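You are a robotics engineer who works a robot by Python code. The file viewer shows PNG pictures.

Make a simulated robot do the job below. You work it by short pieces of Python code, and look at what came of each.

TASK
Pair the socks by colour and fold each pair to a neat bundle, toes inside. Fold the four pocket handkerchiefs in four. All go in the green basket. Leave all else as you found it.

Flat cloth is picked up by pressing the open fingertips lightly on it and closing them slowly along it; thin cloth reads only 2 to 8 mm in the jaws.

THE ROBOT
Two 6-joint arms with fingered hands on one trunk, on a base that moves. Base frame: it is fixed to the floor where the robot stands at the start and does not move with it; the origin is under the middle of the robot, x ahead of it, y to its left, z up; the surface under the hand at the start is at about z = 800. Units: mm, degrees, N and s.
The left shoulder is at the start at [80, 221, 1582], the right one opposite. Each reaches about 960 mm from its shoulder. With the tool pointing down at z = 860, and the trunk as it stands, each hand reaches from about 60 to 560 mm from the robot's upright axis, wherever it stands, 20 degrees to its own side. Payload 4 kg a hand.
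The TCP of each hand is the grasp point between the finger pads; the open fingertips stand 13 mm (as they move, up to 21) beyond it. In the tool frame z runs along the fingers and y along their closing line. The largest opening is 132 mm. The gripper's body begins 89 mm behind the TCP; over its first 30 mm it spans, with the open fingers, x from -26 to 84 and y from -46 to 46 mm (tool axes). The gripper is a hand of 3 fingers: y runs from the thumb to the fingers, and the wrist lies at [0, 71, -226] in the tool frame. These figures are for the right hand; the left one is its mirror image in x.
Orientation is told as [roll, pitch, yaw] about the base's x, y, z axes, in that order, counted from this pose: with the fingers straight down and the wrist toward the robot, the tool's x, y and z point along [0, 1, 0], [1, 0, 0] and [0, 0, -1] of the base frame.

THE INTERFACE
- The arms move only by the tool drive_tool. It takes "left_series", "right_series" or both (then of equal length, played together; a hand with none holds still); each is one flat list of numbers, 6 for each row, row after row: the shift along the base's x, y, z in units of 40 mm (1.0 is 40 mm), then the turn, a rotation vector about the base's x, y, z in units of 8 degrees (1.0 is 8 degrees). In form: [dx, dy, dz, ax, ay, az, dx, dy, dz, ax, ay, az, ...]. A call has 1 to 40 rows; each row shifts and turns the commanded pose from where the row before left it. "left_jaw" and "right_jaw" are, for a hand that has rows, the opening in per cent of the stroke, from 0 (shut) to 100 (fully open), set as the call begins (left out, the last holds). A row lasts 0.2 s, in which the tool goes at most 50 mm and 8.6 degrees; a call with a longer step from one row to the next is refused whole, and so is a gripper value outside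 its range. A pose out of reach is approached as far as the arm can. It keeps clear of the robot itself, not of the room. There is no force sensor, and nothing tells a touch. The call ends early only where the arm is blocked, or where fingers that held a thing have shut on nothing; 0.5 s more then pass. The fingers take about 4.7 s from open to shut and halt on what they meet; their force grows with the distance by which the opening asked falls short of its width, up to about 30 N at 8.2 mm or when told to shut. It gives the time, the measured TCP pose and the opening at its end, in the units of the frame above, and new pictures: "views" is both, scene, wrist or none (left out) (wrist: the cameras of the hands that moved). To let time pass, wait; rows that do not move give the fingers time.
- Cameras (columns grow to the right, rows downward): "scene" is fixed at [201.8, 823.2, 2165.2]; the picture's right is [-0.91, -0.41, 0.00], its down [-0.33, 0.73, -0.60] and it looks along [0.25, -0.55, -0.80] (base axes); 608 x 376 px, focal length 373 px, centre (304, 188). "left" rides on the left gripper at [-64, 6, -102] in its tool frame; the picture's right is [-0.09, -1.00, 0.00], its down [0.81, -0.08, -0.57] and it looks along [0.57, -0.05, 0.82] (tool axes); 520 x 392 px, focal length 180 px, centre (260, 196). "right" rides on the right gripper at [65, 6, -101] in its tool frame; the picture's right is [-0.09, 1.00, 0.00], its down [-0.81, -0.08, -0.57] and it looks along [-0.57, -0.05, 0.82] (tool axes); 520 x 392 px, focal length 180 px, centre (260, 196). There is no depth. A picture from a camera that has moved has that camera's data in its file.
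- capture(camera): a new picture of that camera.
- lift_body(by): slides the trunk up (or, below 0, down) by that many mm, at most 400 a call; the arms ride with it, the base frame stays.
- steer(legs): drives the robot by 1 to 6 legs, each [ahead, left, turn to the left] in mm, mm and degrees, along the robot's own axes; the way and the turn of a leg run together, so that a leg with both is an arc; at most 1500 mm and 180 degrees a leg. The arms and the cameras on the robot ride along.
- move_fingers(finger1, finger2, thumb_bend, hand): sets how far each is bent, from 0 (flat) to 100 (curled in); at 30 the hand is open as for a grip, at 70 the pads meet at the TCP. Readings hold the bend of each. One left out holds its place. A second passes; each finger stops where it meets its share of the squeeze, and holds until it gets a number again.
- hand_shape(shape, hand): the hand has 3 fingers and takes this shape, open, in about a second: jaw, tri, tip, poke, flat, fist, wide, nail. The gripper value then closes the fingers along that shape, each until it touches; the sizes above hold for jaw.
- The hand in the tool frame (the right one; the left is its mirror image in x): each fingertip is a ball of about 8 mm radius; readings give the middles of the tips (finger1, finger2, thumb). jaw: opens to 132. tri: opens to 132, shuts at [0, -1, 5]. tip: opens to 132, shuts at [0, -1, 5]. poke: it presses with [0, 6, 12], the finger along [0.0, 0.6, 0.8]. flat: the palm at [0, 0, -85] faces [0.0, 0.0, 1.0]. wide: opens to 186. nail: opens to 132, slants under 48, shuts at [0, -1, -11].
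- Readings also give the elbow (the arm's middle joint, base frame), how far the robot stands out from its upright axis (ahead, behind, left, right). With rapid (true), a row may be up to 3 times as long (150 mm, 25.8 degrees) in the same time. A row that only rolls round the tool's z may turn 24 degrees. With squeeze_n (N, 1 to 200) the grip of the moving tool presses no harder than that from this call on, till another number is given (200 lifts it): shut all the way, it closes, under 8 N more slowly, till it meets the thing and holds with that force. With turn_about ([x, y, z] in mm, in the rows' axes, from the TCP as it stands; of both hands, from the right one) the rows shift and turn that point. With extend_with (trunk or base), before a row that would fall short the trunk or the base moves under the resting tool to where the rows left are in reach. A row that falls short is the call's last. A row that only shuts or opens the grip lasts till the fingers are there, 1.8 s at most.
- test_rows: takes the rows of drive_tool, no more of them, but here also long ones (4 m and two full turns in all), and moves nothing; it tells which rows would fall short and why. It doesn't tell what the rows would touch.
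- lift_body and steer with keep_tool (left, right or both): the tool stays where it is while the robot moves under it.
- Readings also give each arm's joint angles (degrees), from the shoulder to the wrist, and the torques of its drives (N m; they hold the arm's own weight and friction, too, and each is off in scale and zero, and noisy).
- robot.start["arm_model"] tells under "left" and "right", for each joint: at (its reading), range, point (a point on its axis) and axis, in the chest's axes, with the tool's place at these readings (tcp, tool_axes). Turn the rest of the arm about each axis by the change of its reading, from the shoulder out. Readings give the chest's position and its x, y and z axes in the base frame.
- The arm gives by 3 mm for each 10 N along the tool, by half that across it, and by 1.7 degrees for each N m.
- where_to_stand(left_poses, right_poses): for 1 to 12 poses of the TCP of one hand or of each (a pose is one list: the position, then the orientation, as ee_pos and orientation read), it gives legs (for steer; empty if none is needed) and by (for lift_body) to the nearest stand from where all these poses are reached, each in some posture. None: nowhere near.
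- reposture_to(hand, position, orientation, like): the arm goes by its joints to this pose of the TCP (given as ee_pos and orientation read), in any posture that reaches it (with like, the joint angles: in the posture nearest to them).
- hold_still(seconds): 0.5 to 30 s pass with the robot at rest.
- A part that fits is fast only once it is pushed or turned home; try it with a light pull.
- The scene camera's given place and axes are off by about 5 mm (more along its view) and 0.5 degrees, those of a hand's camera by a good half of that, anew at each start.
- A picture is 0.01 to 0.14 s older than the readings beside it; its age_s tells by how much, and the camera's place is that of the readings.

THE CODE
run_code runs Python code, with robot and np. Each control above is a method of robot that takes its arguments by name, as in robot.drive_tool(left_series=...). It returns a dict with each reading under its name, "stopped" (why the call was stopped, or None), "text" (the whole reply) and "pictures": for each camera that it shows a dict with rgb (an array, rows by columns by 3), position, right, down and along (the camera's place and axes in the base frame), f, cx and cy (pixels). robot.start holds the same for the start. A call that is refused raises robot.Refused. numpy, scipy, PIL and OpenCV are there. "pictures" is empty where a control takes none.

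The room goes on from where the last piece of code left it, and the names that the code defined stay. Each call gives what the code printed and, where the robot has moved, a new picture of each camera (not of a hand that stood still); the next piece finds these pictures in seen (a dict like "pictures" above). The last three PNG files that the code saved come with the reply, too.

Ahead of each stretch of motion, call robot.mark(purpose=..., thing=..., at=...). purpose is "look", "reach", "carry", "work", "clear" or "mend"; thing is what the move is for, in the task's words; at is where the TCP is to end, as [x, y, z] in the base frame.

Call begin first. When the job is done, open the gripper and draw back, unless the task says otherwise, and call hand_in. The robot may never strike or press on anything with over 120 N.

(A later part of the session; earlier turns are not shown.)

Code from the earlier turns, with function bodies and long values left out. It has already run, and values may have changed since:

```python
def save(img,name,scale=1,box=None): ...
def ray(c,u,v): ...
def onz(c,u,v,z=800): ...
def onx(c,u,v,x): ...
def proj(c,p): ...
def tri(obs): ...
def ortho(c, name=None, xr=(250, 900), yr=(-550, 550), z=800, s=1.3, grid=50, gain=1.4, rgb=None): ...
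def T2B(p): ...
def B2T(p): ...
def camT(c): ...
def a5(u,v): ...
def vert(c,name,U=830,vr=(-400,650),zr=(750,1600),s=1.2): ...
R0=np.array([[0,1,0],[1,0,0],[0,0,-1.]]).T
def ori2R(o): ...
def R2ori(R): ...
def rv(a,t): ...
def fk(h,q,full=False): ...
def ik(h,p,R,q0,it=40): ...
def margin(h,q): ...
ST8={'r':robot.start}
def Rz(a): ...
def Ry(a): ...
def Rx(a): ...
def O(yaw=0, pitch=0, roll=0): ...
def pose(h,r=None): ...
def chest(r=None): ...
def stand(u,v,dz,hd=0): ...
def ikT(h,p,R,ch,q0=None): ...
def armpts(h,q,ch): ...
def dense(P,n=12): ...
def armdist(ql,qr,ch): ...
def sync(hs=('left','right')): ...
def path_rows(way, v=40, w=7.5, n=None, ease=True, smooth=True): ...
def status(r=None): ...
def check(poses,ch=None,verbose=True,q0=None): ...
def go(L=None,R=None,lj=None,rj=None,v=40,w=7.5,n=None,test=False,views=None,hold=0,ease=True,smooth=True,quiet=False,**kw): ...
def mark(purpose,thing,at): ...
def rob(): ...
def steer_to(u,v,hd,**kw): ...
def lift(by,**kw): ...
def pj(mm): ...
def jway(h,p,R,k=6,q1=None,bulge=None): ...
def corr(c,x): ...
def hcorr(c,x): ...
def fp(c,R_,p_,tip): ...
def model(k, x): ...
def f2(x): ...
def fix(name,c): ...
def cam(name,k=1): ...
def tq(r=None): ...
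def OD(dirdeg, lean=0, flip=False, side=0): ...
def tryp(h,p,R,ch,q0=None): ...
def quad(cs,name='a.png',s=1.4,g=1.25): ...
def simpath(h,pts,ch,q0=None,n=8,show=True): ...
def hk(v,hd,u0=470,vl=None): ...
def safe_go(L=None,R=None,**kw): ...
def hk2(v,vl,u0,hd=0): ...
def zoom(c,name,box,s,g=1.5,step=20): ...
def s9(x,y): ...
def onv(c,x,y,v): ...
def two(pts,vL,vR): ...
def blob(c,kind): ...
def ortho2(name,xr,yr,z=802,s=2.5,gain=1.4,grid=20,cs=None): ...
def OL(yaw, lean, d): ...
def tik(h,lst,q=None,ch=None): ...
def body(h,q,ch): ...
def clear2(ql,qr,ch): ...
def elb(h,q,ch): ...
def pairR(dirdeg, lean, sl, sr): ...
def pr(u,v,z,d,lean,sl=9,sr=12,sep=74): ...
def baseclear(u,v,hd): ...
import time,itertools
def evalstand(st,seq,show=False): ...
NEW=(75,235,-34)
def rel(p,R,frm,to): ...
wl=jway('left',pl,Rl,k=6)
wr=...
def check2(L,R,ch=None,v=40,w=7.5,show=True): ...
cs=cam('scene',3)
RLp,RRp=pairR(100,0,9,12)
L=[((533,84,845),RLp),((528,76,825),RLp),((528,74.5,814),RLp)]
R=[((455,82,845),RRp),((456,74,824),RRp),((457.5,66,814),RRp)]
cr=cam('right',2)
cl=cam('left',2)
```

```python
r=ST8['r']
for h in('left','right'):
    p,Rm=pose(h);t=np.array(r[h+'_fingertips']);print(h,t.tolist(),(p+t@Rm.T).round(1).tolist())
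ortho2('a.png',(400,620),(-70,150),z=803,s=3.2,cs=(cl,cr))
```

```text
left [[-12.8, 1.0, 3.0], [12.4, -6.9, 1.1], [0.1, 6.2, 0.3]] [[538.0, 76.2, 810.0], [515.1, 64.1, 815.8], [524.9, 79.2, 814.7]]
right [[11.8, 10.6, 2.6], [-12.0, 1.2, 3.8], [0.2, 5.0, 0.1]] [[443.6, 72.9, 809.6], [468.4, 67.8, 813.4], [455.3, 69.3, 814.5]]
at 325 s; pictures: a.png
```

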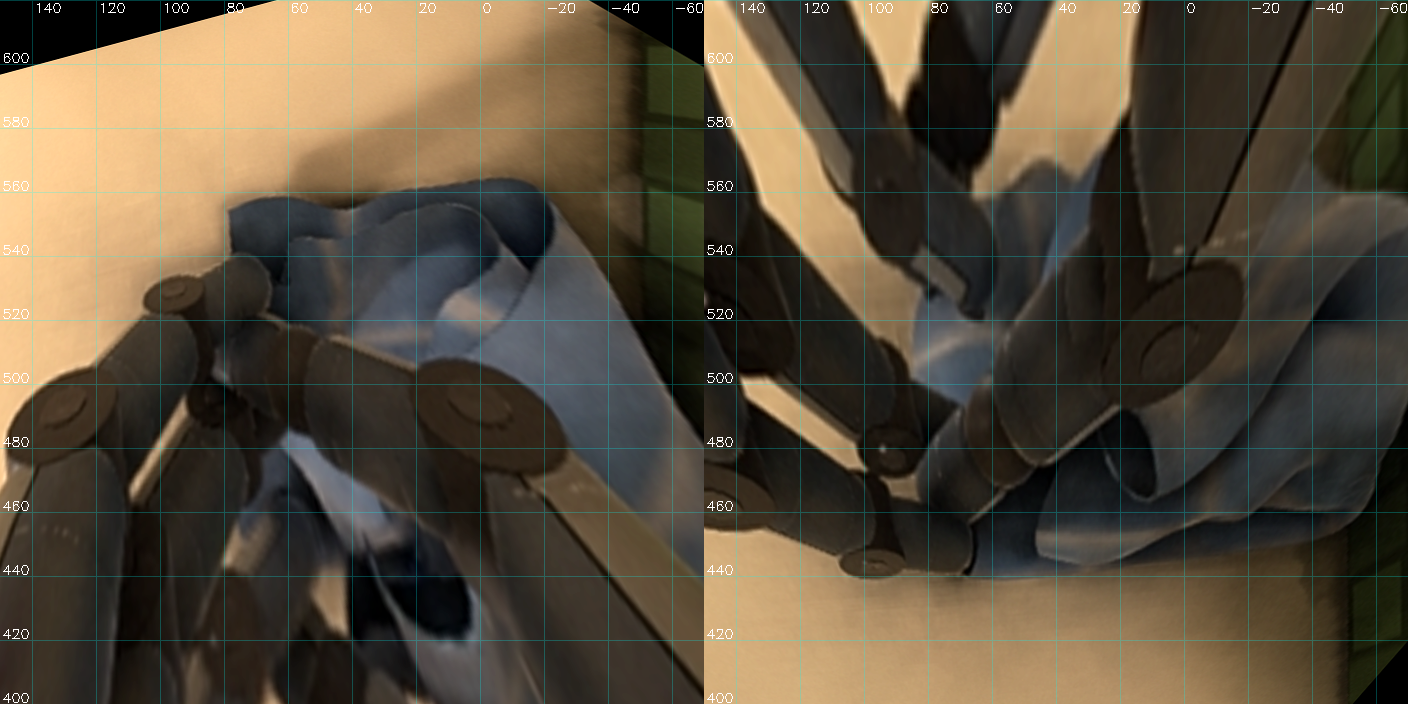

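```python
def pairY(d,yl,yr,sl,sr,lean=0):
    return Rz(d)@Ry(lean)@Rx(sl)@Rz(-yl)@R0, Rz(d)@Ry(lean)@Rx(-sr)@Rz(yr)@R0
RLy,RRy=pairY(100,12,12,4,4)
L=[((530,74.5,846),RLp)];R=[((456,66,846),RRp)]
safe_go(L=L,R=R,v=14)
cr=cam('right',2); cl=cam('left',2)
quad([cl,cr],'a.png')
ortho2('b.png',(400,620),(-70,150),z=803,s=3.2,cs=(cl,cr))
```

```text
t 328.7 stopped None
  left [527.9  72.2 846.9] err [-2.1 -2.3  0.9] rot err 0.2 w 0.0 bend [72.0, 75.0, 72.0] q [-5, -4, 0, 90, 35, -62, 132]
  right [455.1  63.9 845.7] err [-0.9 -2.1 -0.3] rot err 0.2 w 0.0 bend [70.0, 75.0, 73.0] q [-53, 2, 0, 83, -42, -82, -72]
at 329 s; pictures: scene, right, left, a.png, b.png
```

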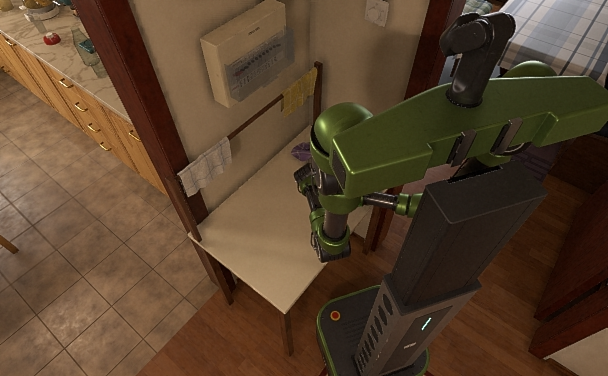

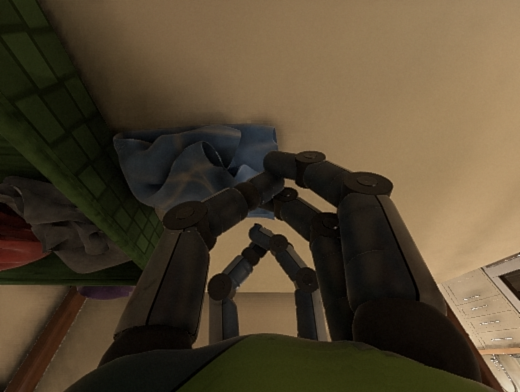

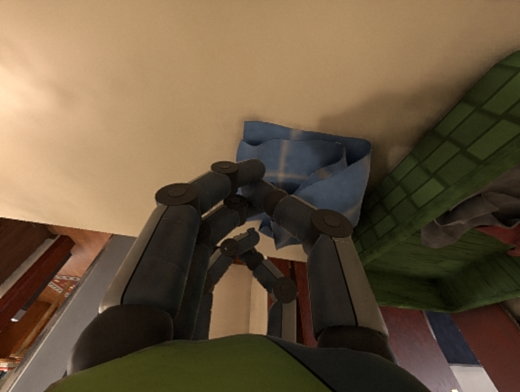

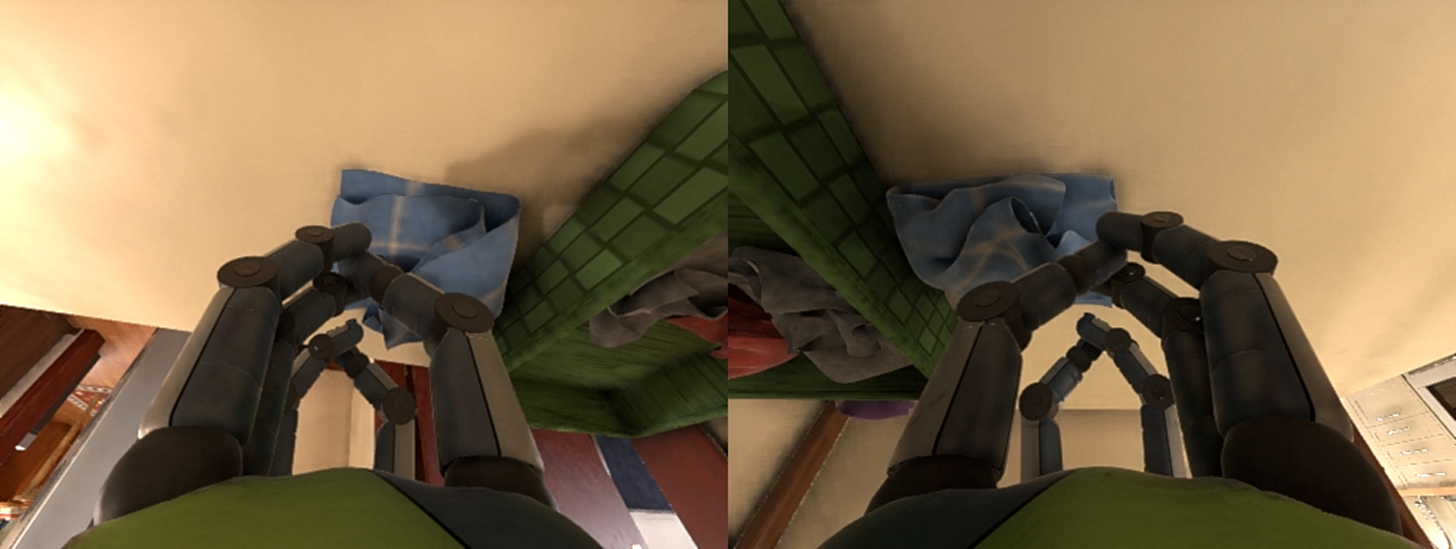

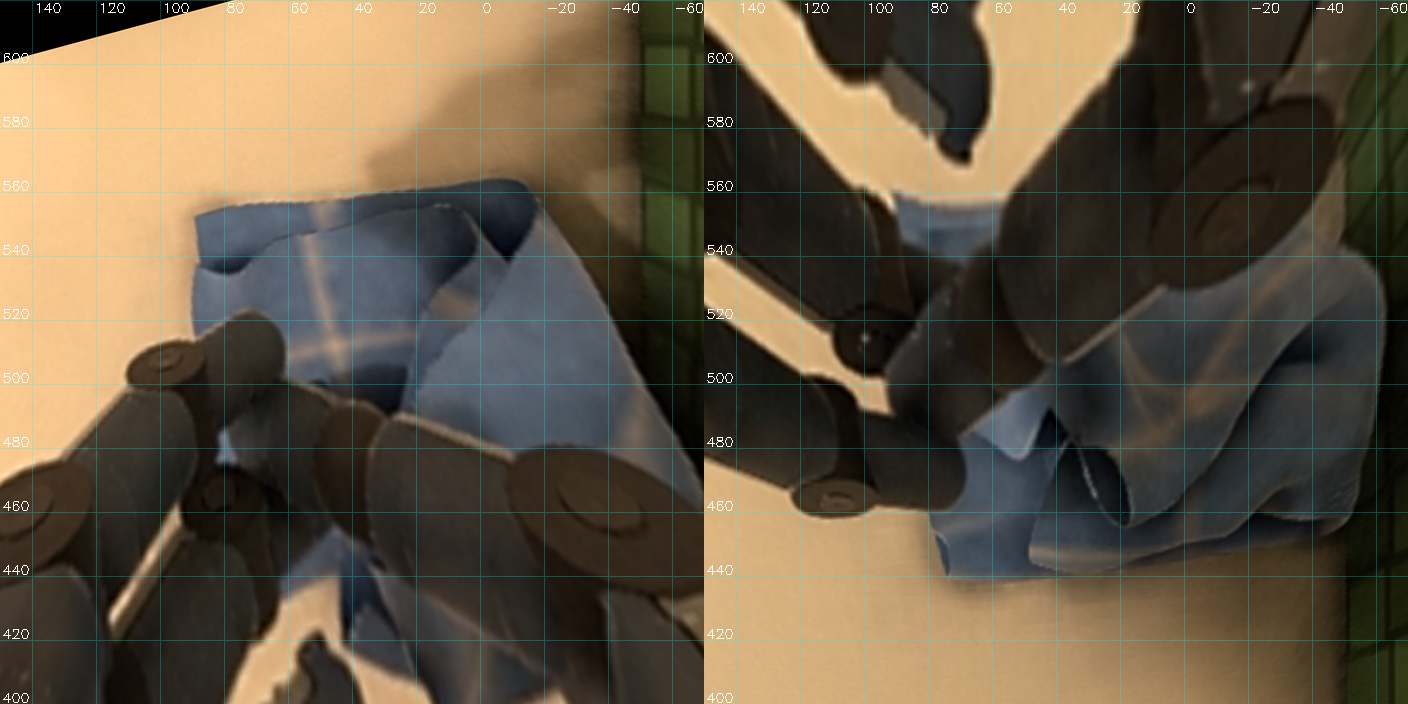

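```python
L=[((528,95,845),RLy)];R=[((452,85,845),RRy)]
check2(L,R,v=14)
check2([((528,74,814),RLy)],[((457,68,814),RRy)],v=14)
go(L=[((528,74,814),RLy)],R=[((457,68,814),RRy)],test=True);
```

```text
rows 2 err 0.0 margin 34 clear -4 {'left': [-5, -6, 0, 92, 37, -66, 119], 'right': [-54, 4, 0, 82, -41, -81, -85]}
rows 4 err 0.3 margin 34 clear -4 {'left': [-7, -3, 0, 84, 37, -60, 117], 'right': [-51, 5, 0, 75, -42, -75, -84]}
check rows 2 err {'left': np.float64(0.0), 'right': np.float64(0.0)} margin {'left': 47, 'right': 36} armdist 71 {'left': [-7, -3, 0, 84, 37, -60, 117], 'right': [-51, 5, 0, 75, -42, -75, -83]}
every row is in reach
left fingertips at the last pose, as now bent (base frame): [[540.0, -55.0, 810.0], [515.0, -56.0, 815.0], [529.0, -53.0, 816.0]]
right fingertips at the last pose, as now bent (base frame): [[445.0, -34.0, 811.0], [471.0, -46.0, 814.0], [458.0, -38.0, 816.0]]
at 329 s; pictures: scene
```

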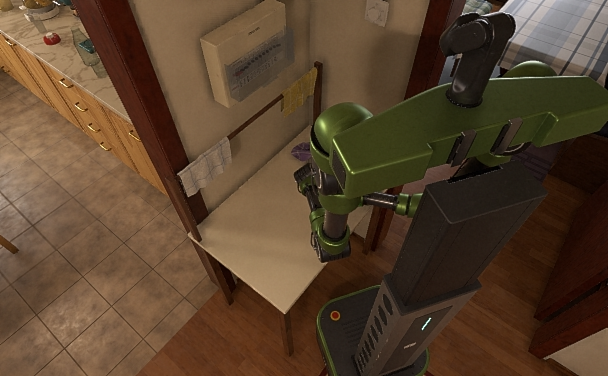

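```python
names=['up']*8+['fore']*12+['wrist']+['flange']*4+['body']*3+['fing']*6+['tcp']
def clearN(pl,Rl,pr_,Rr,ch=None):
    ch=ch or chest()
    ql,_=ikT('left',pl,Rl,ch,np.array(ST8['r']['left_joint angles'],float));qr,_=ikT('right',pr_,Rr,ch,np.array(ST8['r']['right_joint angles'],float))
    a=body('left',ql,ch);b=body('right',qr,ch)
    D=np.linalg.norm(a[:,None,:3]-b[None,:,:3],axis=2)-a[:,None,3]-b[None,:,3];o={}
    for i in range(len(a)):
        for j in range(len(b)):
            k=(names[i],names[j]);o[k]=min(o.get(k,999),D[i,j])
    return [(k,round(v)) for k,v in sorted(o.items(),key=lambda x:x[1])[:4]]
def pairZ(d,yl,yr,sl,sr,ll=0,lr=0):
    # ll,lr>0: fingertips toward the thumb side (thumb higher)
    return Rz(d-yl)@Ry(ll)@Rx(sl)@R0, Rz(d+yr)@Ry(lr)@Rx(-sr)@R0
for a in[(100,12,12,4,4,0,0),(100,8,12,5,5,0,-3),(100,8,16,5,5,-1,-3),(100,12,8,5,5,-2,-4),(100,5,10,6,6,-2,-4),(100,10,10,5,6,-1,-4),(100,0,0,9,12,0,0)]:
    A,B=pairZ(*a);print(a,clearN(np.array([528,74,815.]),A,np.array([456,68,815.]),B))
```

```text
(100, 12, 12, 4, 4, 0, 0) [(('fore', 'wrist'), -4), (('fore', 'fore'), 10), (('flange', 'flange'), 11), (('wrist', 'wrist'), 12)]
(100, 8, 12, 5, 5, 0, -3) [(('fore', 'wrist'), 4), (('wrist', 'wrist'), 13), (('flange', 'flange'), 13), (('fore', 'fore'), 18)]
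(100, 8, 16, 5, 5, -1, -3) [(('fore', 'wrist'), 7), (('flange', 'flange'), 12), (('wrist', 'wrist'), 16), (('fore', 'fore'), 21)]
(100, 12, 8, 5, 5, -2, -4) [(('fore', 'wrist'), 0), (('wrist', 'wrist'), 11), (('flange', 'flange'), 12), (('fore', 'fore'), 14)]
(100, 5, 10, 6, 6, -2, -4) [(('fore', 'wrist'), 4), (('wrist', 'wrist'), 14), (('flange', 'flange'), 16), (('fore', 'fore'), 18)]
(100, 10, 10, 5, 6, -1, -4) [(('fore', 'wrist'), 6), (('flange', 'flange'), 15), (('wrist', 'wrist'), 16), (('fore', 'fore'), 20)]
(100, 0, 0, 9, 12, 0, 0) [(('fore', 'wrist'), 12), (('fore', 'fore'), 26), (('tcp', 'tcp'), 32), (('wrist', 'wrist'), 34)]
at 329 s; pictures: none, as the robot has not moved
```

```python
RLy,RRy=pairZ(100,8,16,5,5.5,-1,-3)
L=[((529,96,842),RLy)];R=[((451,90,842),RRy)]
check2(L,R,v=10)
safe_go(L=L,R=R,lj=pj(26),rj=pj(24),v=8,hold=3)
cr=cam('right',2); cl=cam('left',2)
quad([cl,cr],'a.png')
ortho2('b.png',(400,620),(-70,150),z=803,s=3.2,cs=(cl,cr))
def tips():
    r=ST8['r']
    for h in('left','right'):
        p,Rm=pose(h);t=np.array(r[h+'_fingertips']);print(h,t.tolist(),(p+t@Rm.T).round(1).tolist())
tips()
```

```text
rows 4 err 0.2 margin 34 clear 7 {'left': [-5, -5, 0, 92, 34, -65, 124], 'right': [-52, 2, 0, 84, -37, -77, -90]}
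t 331.1 stopped None
  left [527.2  94.1 843.4] err [-1.8 -1.9  1.4] rot err 0.2 w 26.2 bend [62.0, 61.0, 62.0] q [-3, -6, 0, 92, 35, -66, 122]
  right [450.   88.5 842. ] err [-1.  -1.5  0. ] rot err 0.2 w 24.3 bend [63.0, 62.0, 62.0] q [-53, 3, 0, 82, -38, -78, -88]
left [[-11.4, 21.6, 5.0], [12.0, 22.0, 5.7], [0.2, -22.5, 3.2]] [[537.3, 116.2, 837.8], [513.9, 115.7, 839.2], [527.5, 71.7, 839.8]]
right [[11.5, 20.1, 5.3], [-12.0, 19.6, 6.5], [-0.3, -22.1, 2.9]] [[431.3, 102.1, 836.6], [452.7, 111.8, 837.7], [460.1, 69.0, 838.0]]
at 331 s; pictures: scene, right, left, a.png, b.png
```

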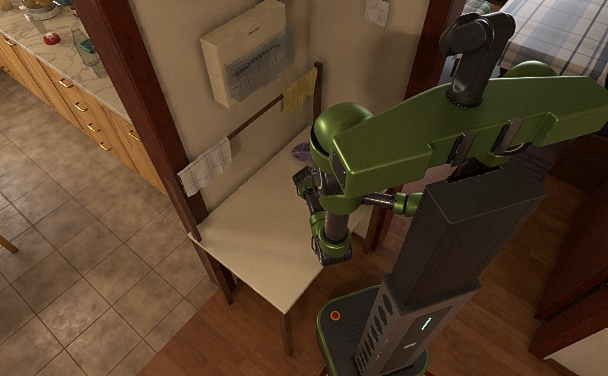

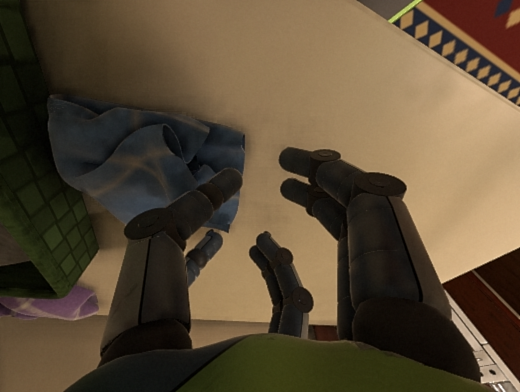

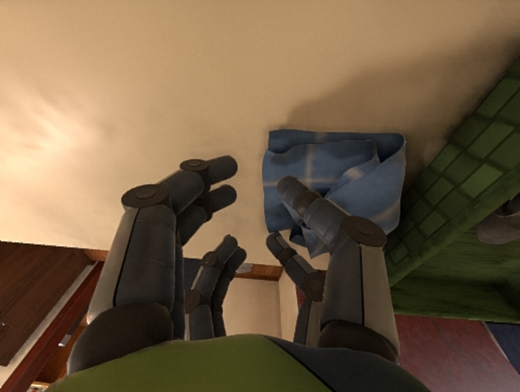

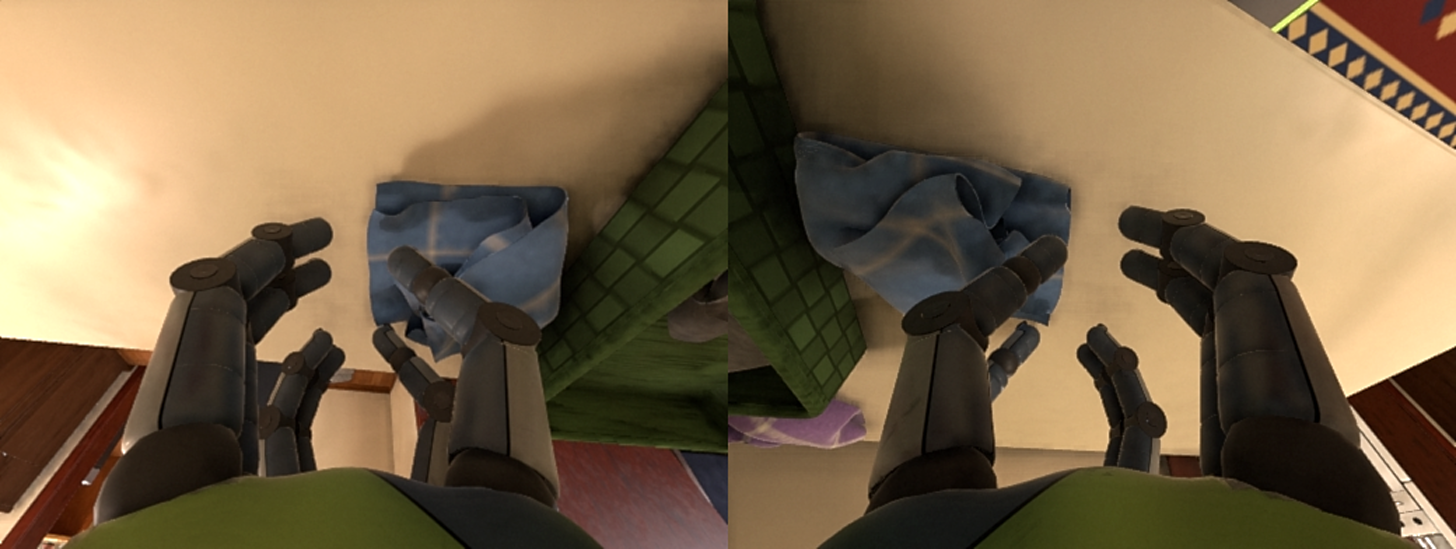

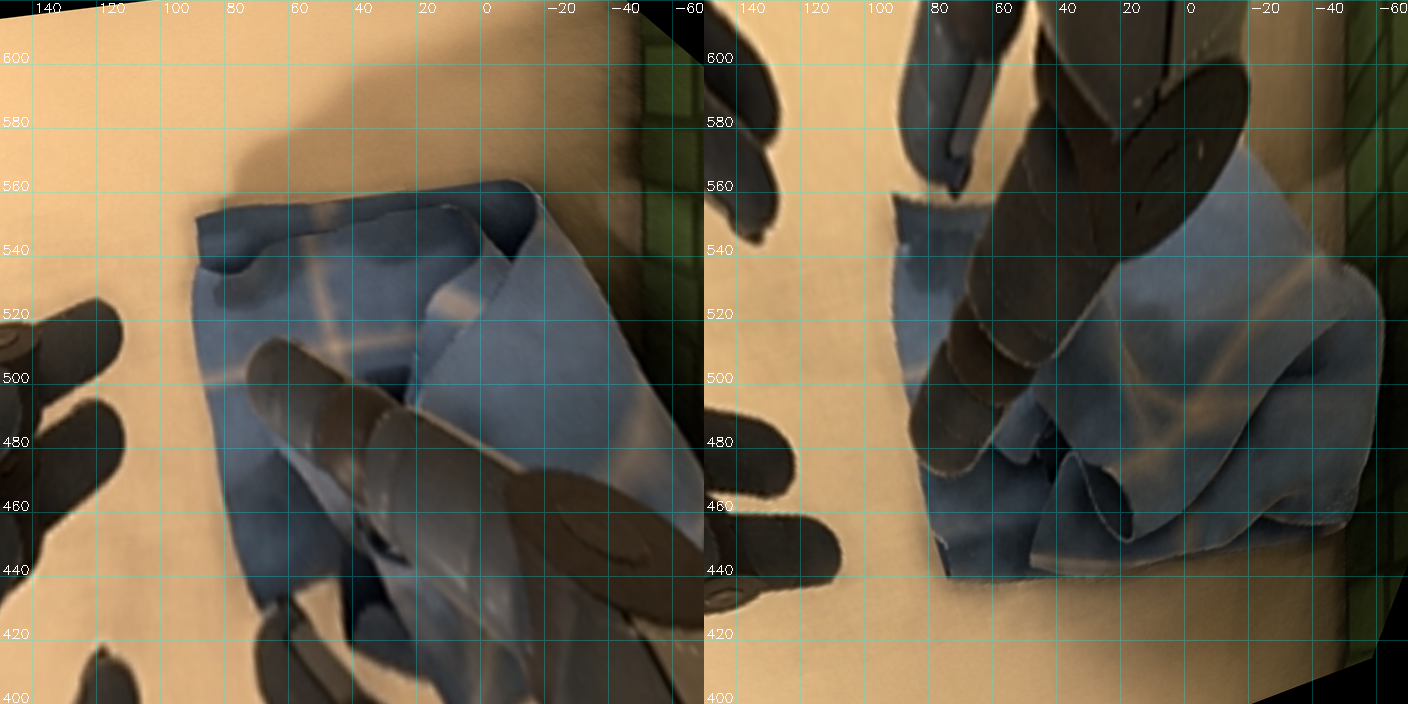

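```python
def tipsat(h,p,R,w):
    sx=1 if h=='right' else -1;y=w/2+8.5
    t=np.array([[11.7*sx,y,5.2],[-12*sx,y,6.0],[0,-y,3.1]]);return (np.array(p)+t@R.T).round(1).tolist()
pL=np.array([525,64,812.5]);pR=np.array([451,62,812.5])
for a in[(100,6,33,4,3,-4,-5),(100,6,33,3,4,-4,-5),(100,6,36,3,3,-4,-5)]:
    A,B=pairZ(*a);print(a,clearN(pL,A,pR,B));print(tipsat('left',pL,A,26),tipsat('right',pR,B,22))
```

```text
(100, 6, 33, 4, 3, -4, -5) [(('flange', 'flange'), 4), (('fore', 'wrist'), 7), (('fing', 'fing'), 12), (('wrist', 'wrist'), 12)]
[[534.8, 86.6, 808.0], [511.1, 84.9, 808.9], [526.3, 42.8, 807.9]] [[429.1, 68.8, 808.4], [446.4, 84.9, 808.9], [464.2, 48.1, 807.7]]
(100, 6, 33, 3, 4, -4, -5) [(('flange', 'flange'), 3), (('fore', 'wrist'), 9), (('fing', 'fing'), 12), (('wrist', 'wrist'), 12)]
[[534.9, 86.6, 808.2], [511.2, 84.9, 808.6], [526.3, 42.8, 807.9]] [[429.1, 68.9, 808.2], [446.5, 85.0, 809.1], [464.2, 48.1, 807.7]]
(100, 6, 36, 3, 3, -4, -5) [(('flange', 'flange'), 1), (('fore', 'wrist'), 7), (('fing', 'fing'), 9), (('wrist', 'wrist'), 10)]
[[534.9, 86.6, 808.2], [511.2, 84.9, 808.6], [526.3, 42.8, 807.9]] [[428.7, 67.6, 808.4], [445.2, 84.7, 808.9], [464.9, 48.8, 807.7]]
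at 331 s; pictures: none, as the robot has not moved
```

```python
RLy,RRy=pairZ(100,6,32,4.5,4.5,-4,-5)
pL=np.array([526,65,812.]);pR=np.array([451,63,812.])
print(clearN(pL,RLy,pR,RRy))
mark('mend','blue handkerchief',tuple(pR))
L=[(pL+[0,6,18],RLy),(pL,RLy)];R=[(pR+[-2,8,18],RRy),(pR,RRy)]
check2(L,R,v=14)
safe_go(L=L,R=R,v=14)
tips()
cr=cam('right',2); cl=cam('left',2)
zoom(cl,'b.png',(170,110,410,290),4); zoom(cr,'c.png',(110,110,350,290),4)
```

```text
[(('flange', 'flange'), 9), (('fore', 'wrist'), 14), (('fing', 'fing'), 16), (('flange', 'fing'), 19)]
rows 5 err 0.3 margin 41 clear 8 {'left': [-11, -1, 0, 82, 30, -58, 130], 'right': [-45, 1, 0, 80, -32, -61, -108]}
t 332.7 stopped None
  left [524.   62.2 815.9] err [-2.  -2.8  3.9] rot err 0.2 w 26.2 bend [62.0, 62.0, 62.0] q [-10, -1, 0, 83, 31, -59, 128]
  right [450.8  61.2 815.5] err [-0.2 -1.8  3.5] rot err 0.5 w 24.3 bend [63.0, 62.0, 63.0] q [-47, 2, 0, 79, -33, -62, -106]
left [[-11.4, 21.6, 5.0], [12.0, 22.0, 5.7], [0.0, -20.4, 3.8]] [[533.4, 84.8, 811.5], [510.1, 83.5, 812.6], [525.1, 42.1, 810.8]]
right [[11.5, 20.1, 5.3], [-12.0, 19.6, 6.5], [-0.4, -18.2, 2.8]] [[428.9, 69.2, 810.9], [446.8, 84.4, 811.7], [463.3, 48.3, 811.3]]
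at 333 s; pictures: scene, right, left, b.png, c.png
```

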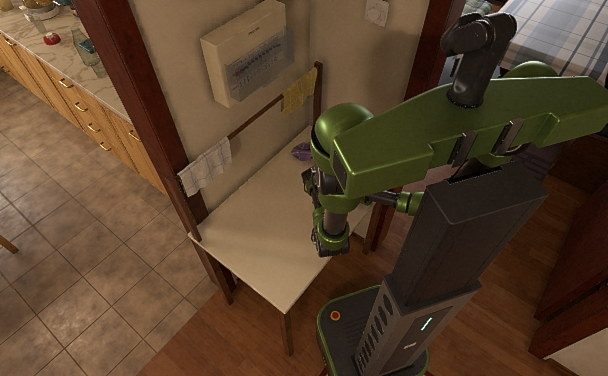

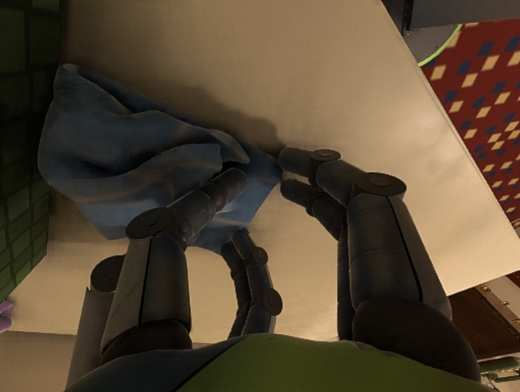

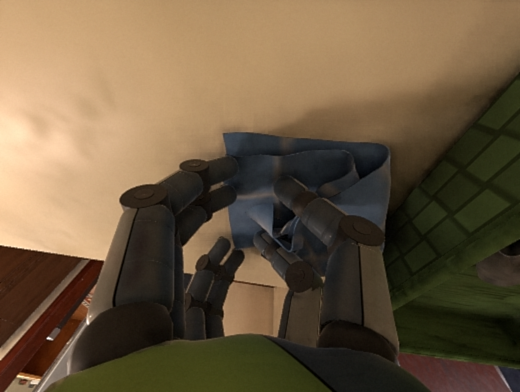

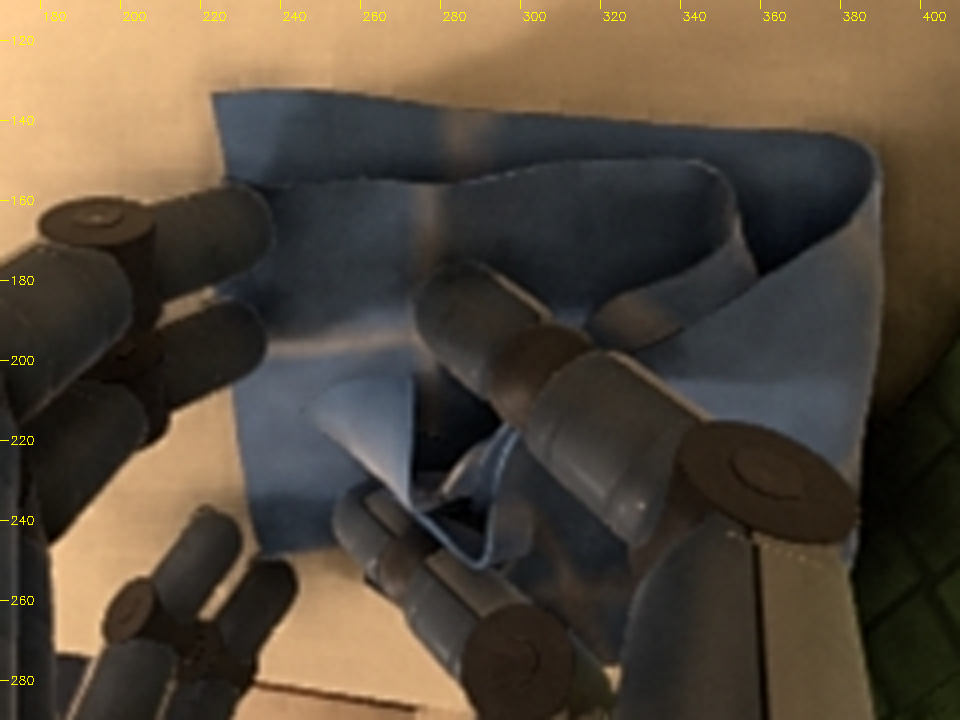

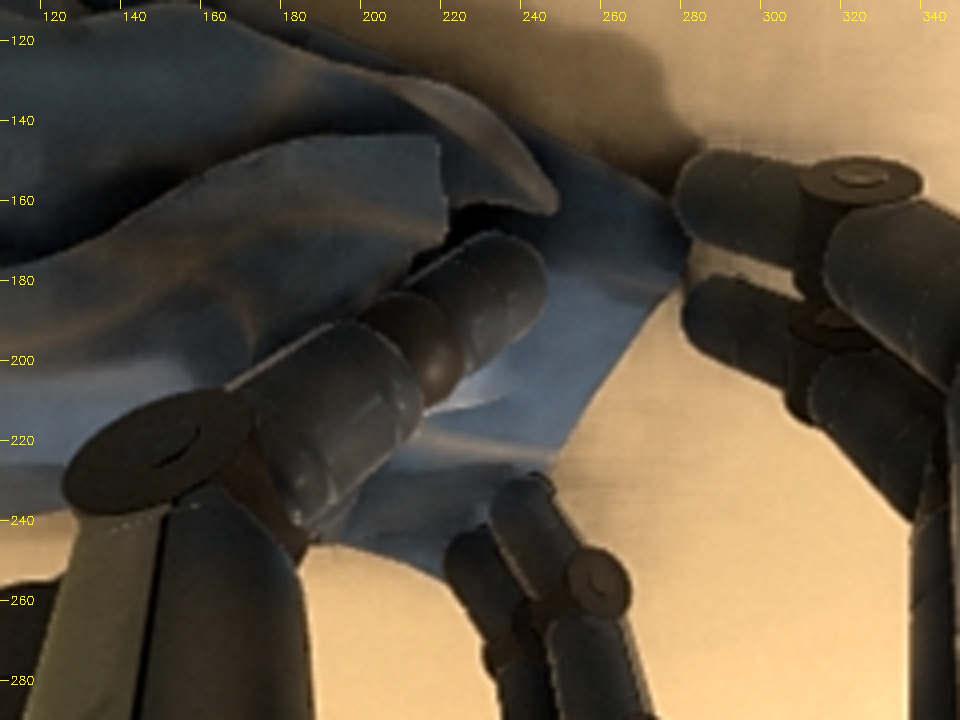

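```python
go(L=[(None,None)],R=[(None,None)],lj=0,rj=0,hold=5)
tips()
cr=cam('right',2); cl=cam('left',2)
zoom(cl,'b.png',(170,110,410,290),4); zoom(cr,'c.png',(110,110,350,290),4)
```

```text
t 335.6 stopped None
  left [523.9  62.9 815.2] err [-2.1 -2.1  3.2] rot err 0.1 w 0.0 bend [72.0, 72.0, 72.0] q [-10, -1, 0, 83, 31, -59, 128]
  right [450.8  61.1 813.7] err [-0.2 -1.9  1.7] rot err 0.4 w 0.0 bend [75.0, 73.0, 77.0] q [-47, 2, 0, 79, -33, -62, -106]
left [[-12.2, 4.2, 3.8], [11.6, 1.9, 4.4], [-0.6, -6.6, 2.5]] [[535.4, 68.2, 810.8], [511.9, 64.2, 811.9], [524.8, 56.5, 812.2]]
right [[11.8, -1.6, 2.3], [-11.4, 0.2, 4.3], [0.0, -4.7, 1.0]] [[443.0, 52.4, 810.3], [459.2, 69.3, 810.4], [453.9, 57.7, 812.3]]
at 336 s; pictures: scene, right, left, b.png, c.png
```

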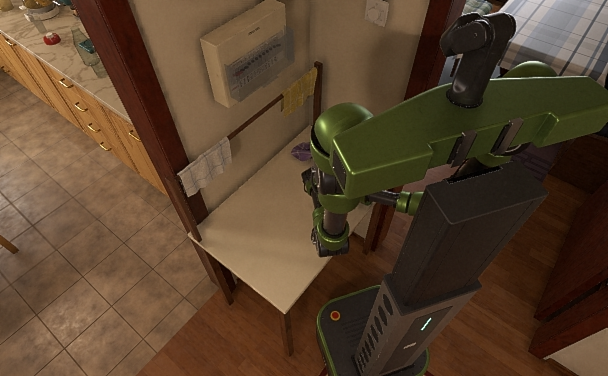

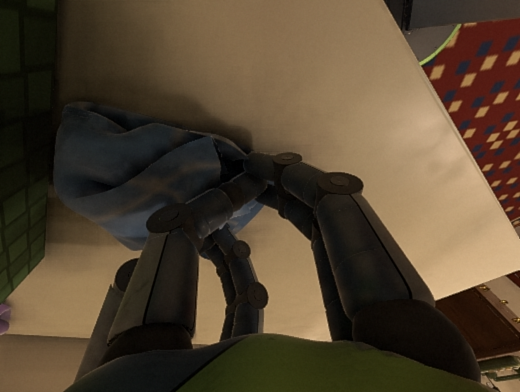

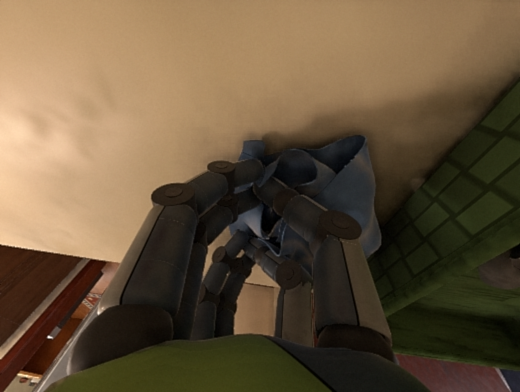

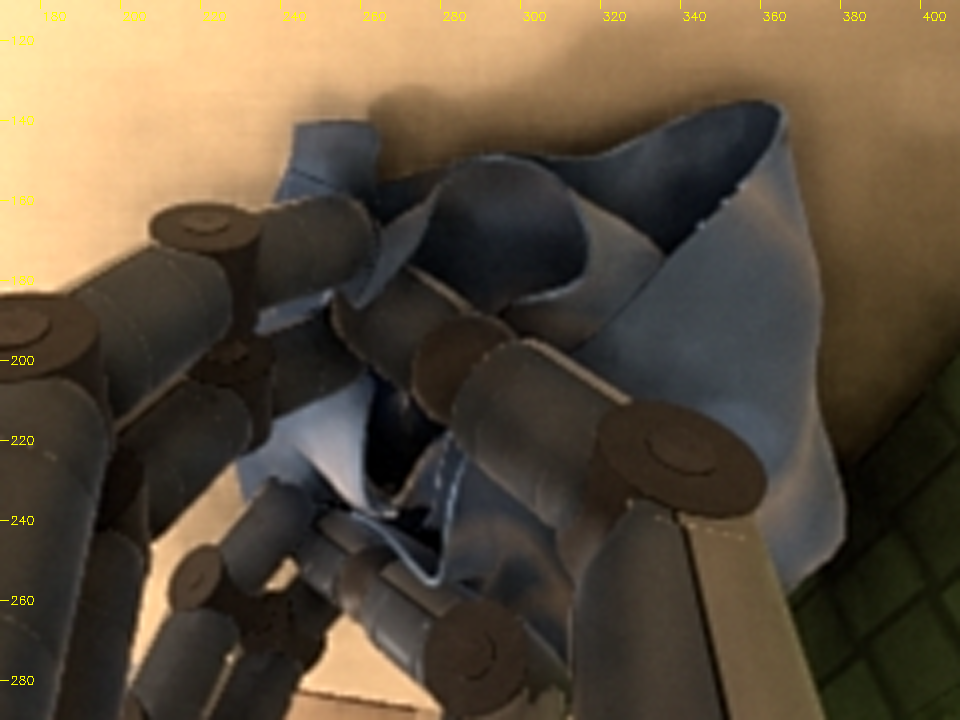

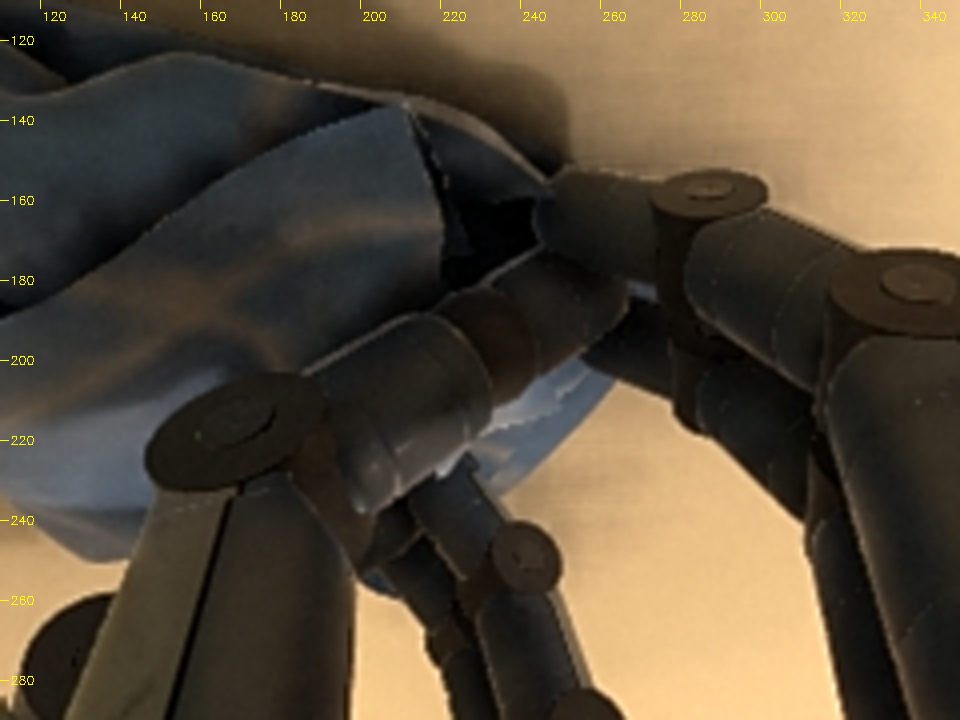

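```python
RL2,RR2=pairZ(100,4,20,6,9,-2,-3)
L=[((527,66,875),RL2)];R=[((450,60,875),RR2)]
check2(L,R,v=16)
safe_go(L=L,R=R,v=16)
tips()
cr=cam('right',2); cl=cam('left',2)
zoom(cl,'b.png',(170,90,410,290),4); zoom(cr,'c.png',(110,90,350,290),4)
```

```text
rows 5 err 0.2 margin 36 clear 11 {'left': [-10, -3, 0, 95, 29, -67, 136], 'right': [-46, -3, 0, 94, -34, -73, -99]}
t 337.3 stopped None
  left [524.7  64.5 876.1] err [-2.3 -1.5  1.1] rot err 0.1 w 0.0 bend [72.0, 72.0, 72.0] q [-8, -4, 0, 96, 31, -67, 134]
  right [449.   57.7 874.9] err [-1.  -2.3 -0.1] rot err 0.3 w 0.0 bend [75.0, 73.0, 78.0] q [-48, -2, 0, 93, -35, -74, -97]
left [[-12.2, 4.2, 3.8], [11.6, 1.9, 4.4], [-0.6, -6.6, 2.5]] [[535.9, 70.1, 871.2], [512.5, 65.2, 873.0], [525.7, 58.1, 873.3]]
right [[11.8, -1.6, 2.3], [-11.4, 0.2, 4.3], [0.1, -4.1, -0.7]] [[439.9, 50.9, 870.7], [459.2, 63.9, 872.5], [450.9, 54.0, 875.3]]
at 337 s; pictures: scene, right, left, b.png, c.png
```

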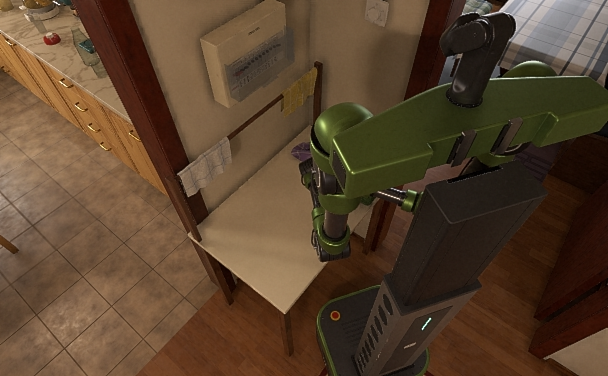

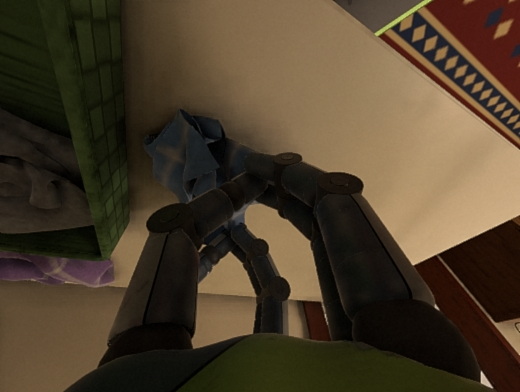

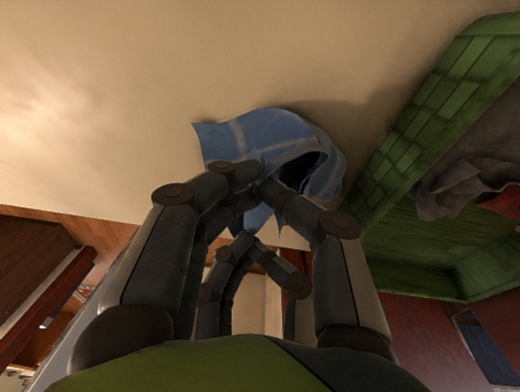

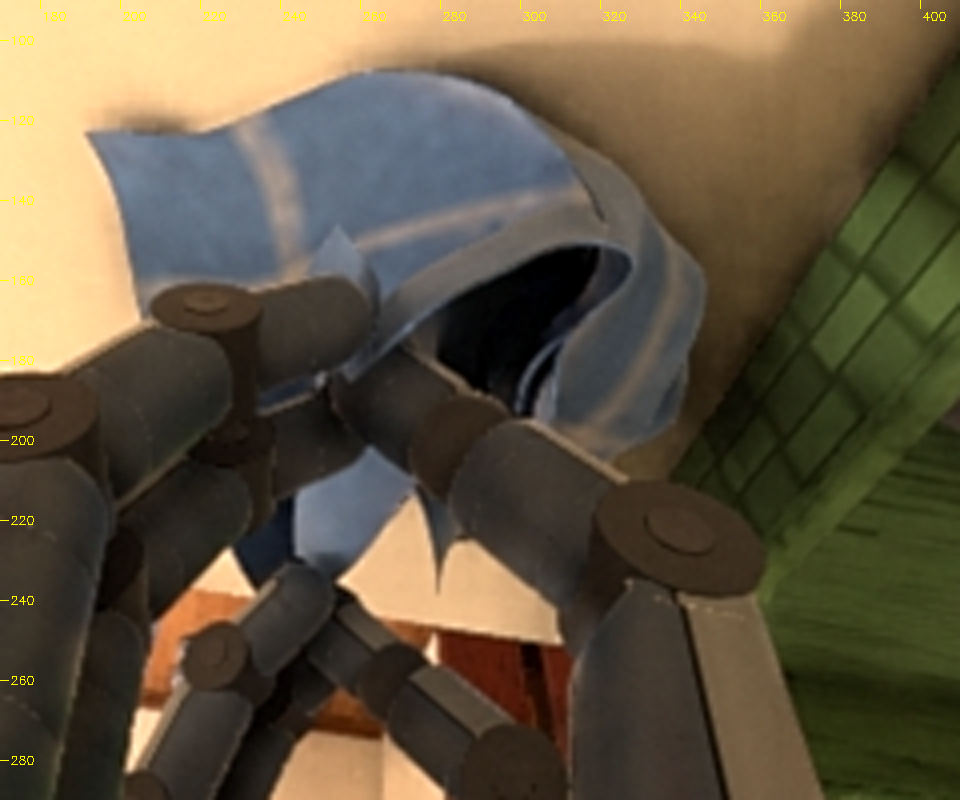

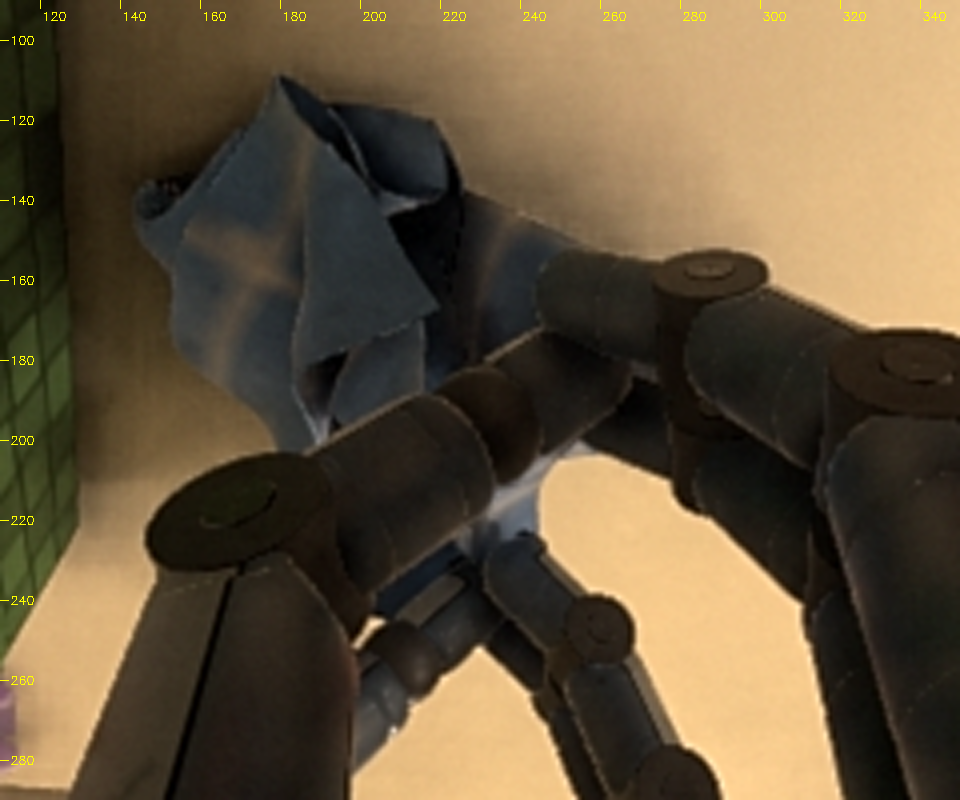

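```python
RL3=pairZ(92,0,0,0,0,15,0)[0]
RR3=pairZ(92,0,0,0,50,0,0)[1]
L=[((535,66,900),RL2),((560,62,1000),pairZ(95,0,0,3,0,6,0)[0]),((580,60,1115),RL3)]
R=[((435,58,885),pairZ(100,0,12,0,16,0,0)[1]),((420,52,895),pairZ(95,0,4,0,34,0,0)[1]),((430,50,890),RR3)]
check2(L,R,v=30)
go(L=L,R=R,v=30,test=True);
```

```text
rows 10 err 0.3 margin 22 clear 36 {'left': [0, 3, 0, 125, 41, -89, 140], 'right': [-59, -19, 0, 97, -63, -67, -26]}
check rows 10 err {'left': np.float64(0.3), 'right': np.float64(0.0)} margin {'left': 22, 'right': 41} armdist 85 {'left': [0, 3, 0, 125, 41, -89, 140], 'right': [-59, -19, 0, 97, -63, -67, -26]}
every row is in reach
left fingertips at the last pose, as now bent (base frame): [[588.0, -80.0, 1111.0], [564.0, -77.0, 1111.0], [574.0, -87.0, 1115.0]]
right fingertips at the last pose, as now bent (base frame): [[422.0, -55.0, 880.0], [439.0, -57.0, 897.0], [427.0, -58.0, 890.0]]
at 337 s; pictures: scene
```

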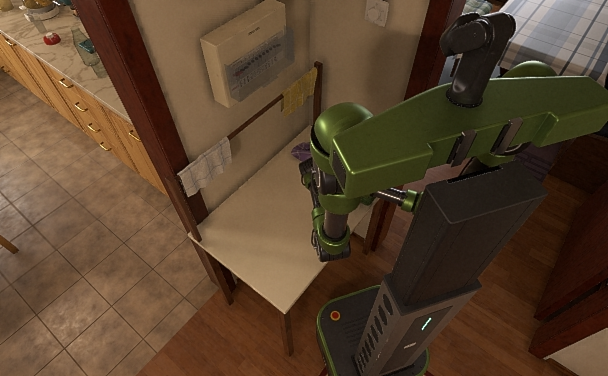

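```python
mark('mend','blue handkerchief',(580,60,1115))
go(R=[(None,None)],rj=pj(44),hold=2,quiet=True)
safe_go(L=L,R=R,v=28)
robot.hold_still(seconds=1.0)
cr=cam('right',2); cl=cam('left',2); cs=cam('scene')
save(cr['rgb'],'a.png',2);save(cl['rgb'],'b.png',2)
```

```text
t 342.0 stopped None
  left [ 578.4   57.9 1116.5] err [-1.6 -2.1  1.5] rot err 0.2 w 0.0 bend [72.0, 72.0, 72.0] q [2, 2, 0, 126, 43, -90, 139]
  right [428.7  47.3 890.2] err [-1.3 -2.7  0.2] rot err 0.4 w 44.5 bend [57.0, 57.0, 56.0] q [-60, -18, 0, 96, -64, -69, -26]
at 346 s; pictures: scene, right, left, a.png, b.png
```

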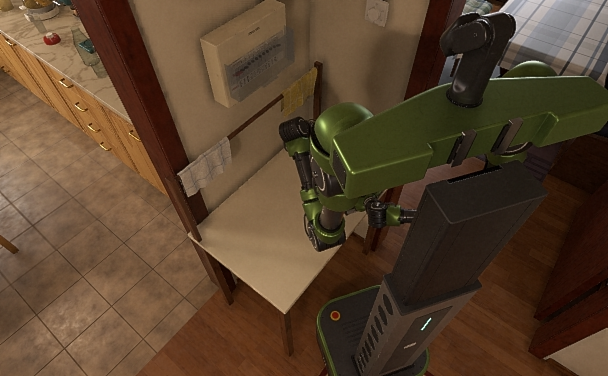

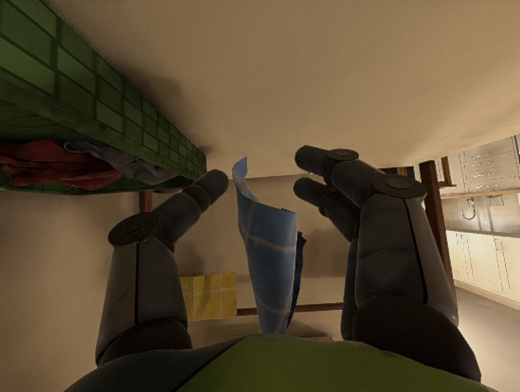

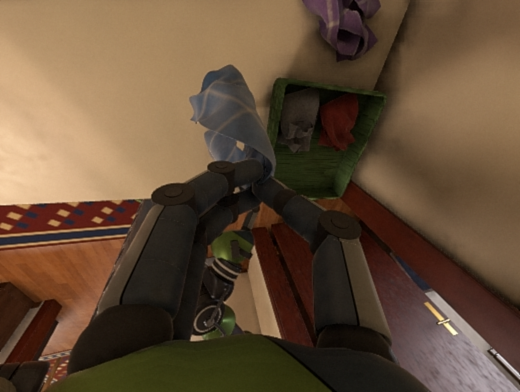

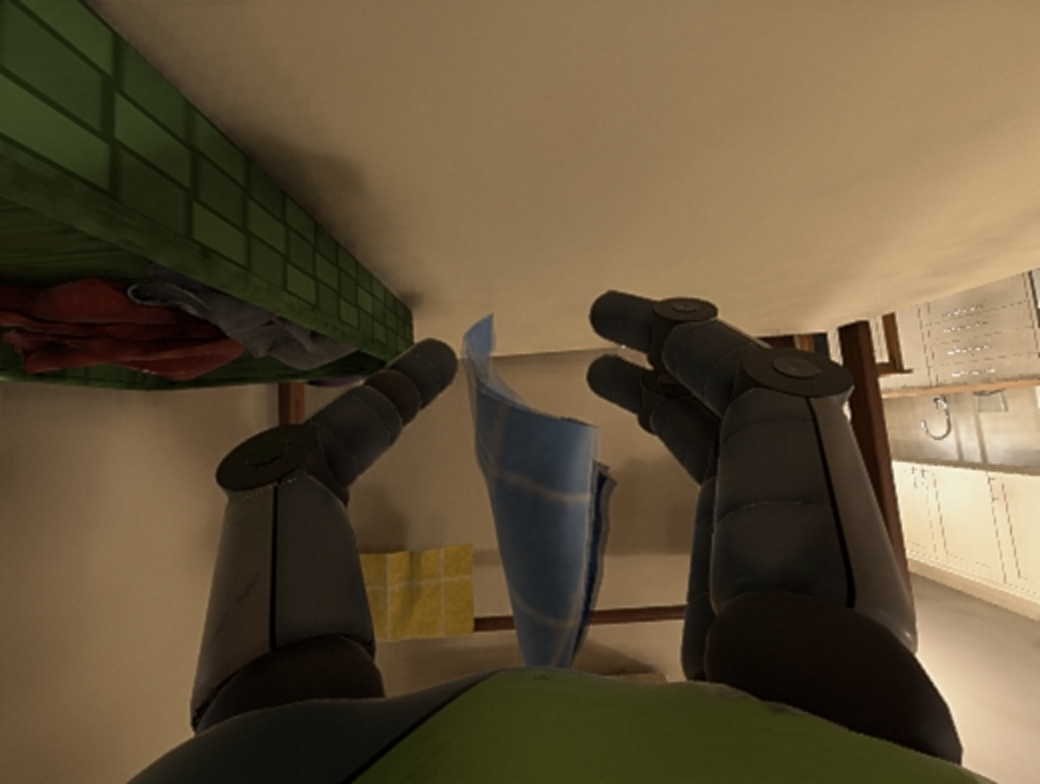

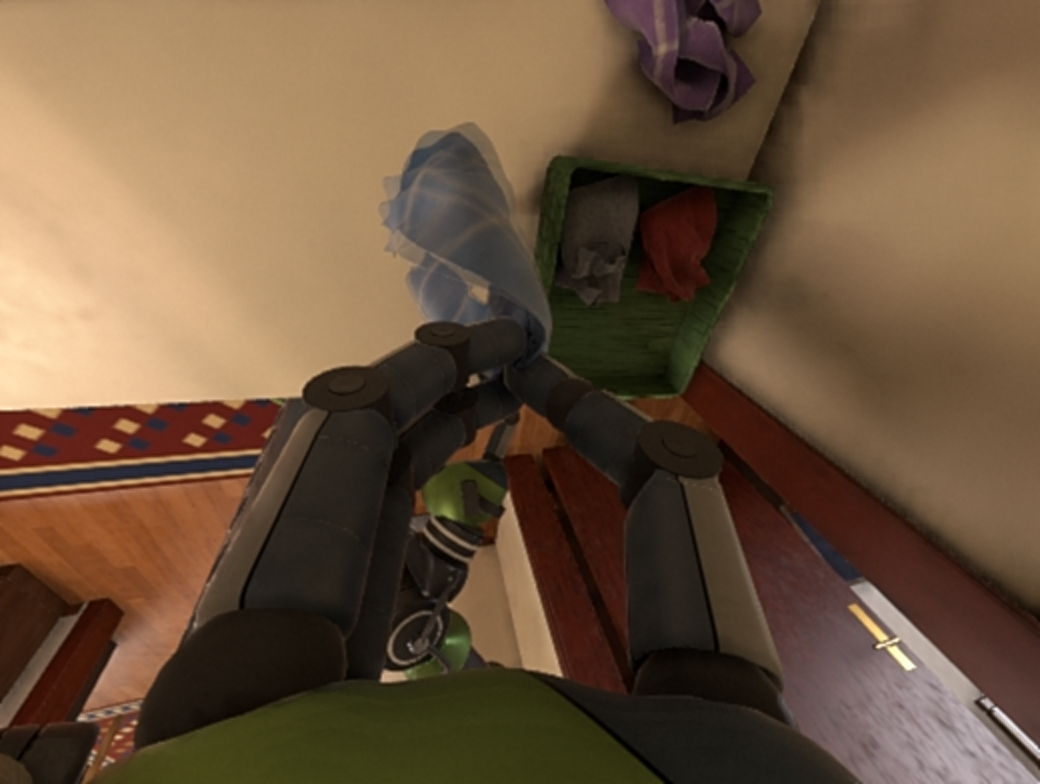

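```python
time.sleep(2)
cr=cam('right'); cl=cam('left')
zoom(cr,'a.png',(200,140,350,340),5);zoom(cl,'b.png',(160,40,320,200),6)
print(cr['position'].round(),cl['position'].round())
```

```text
[312.  48. 911.] [ 644.   90. 1217.]
at 348 s; pictures: a.png, b.png
```

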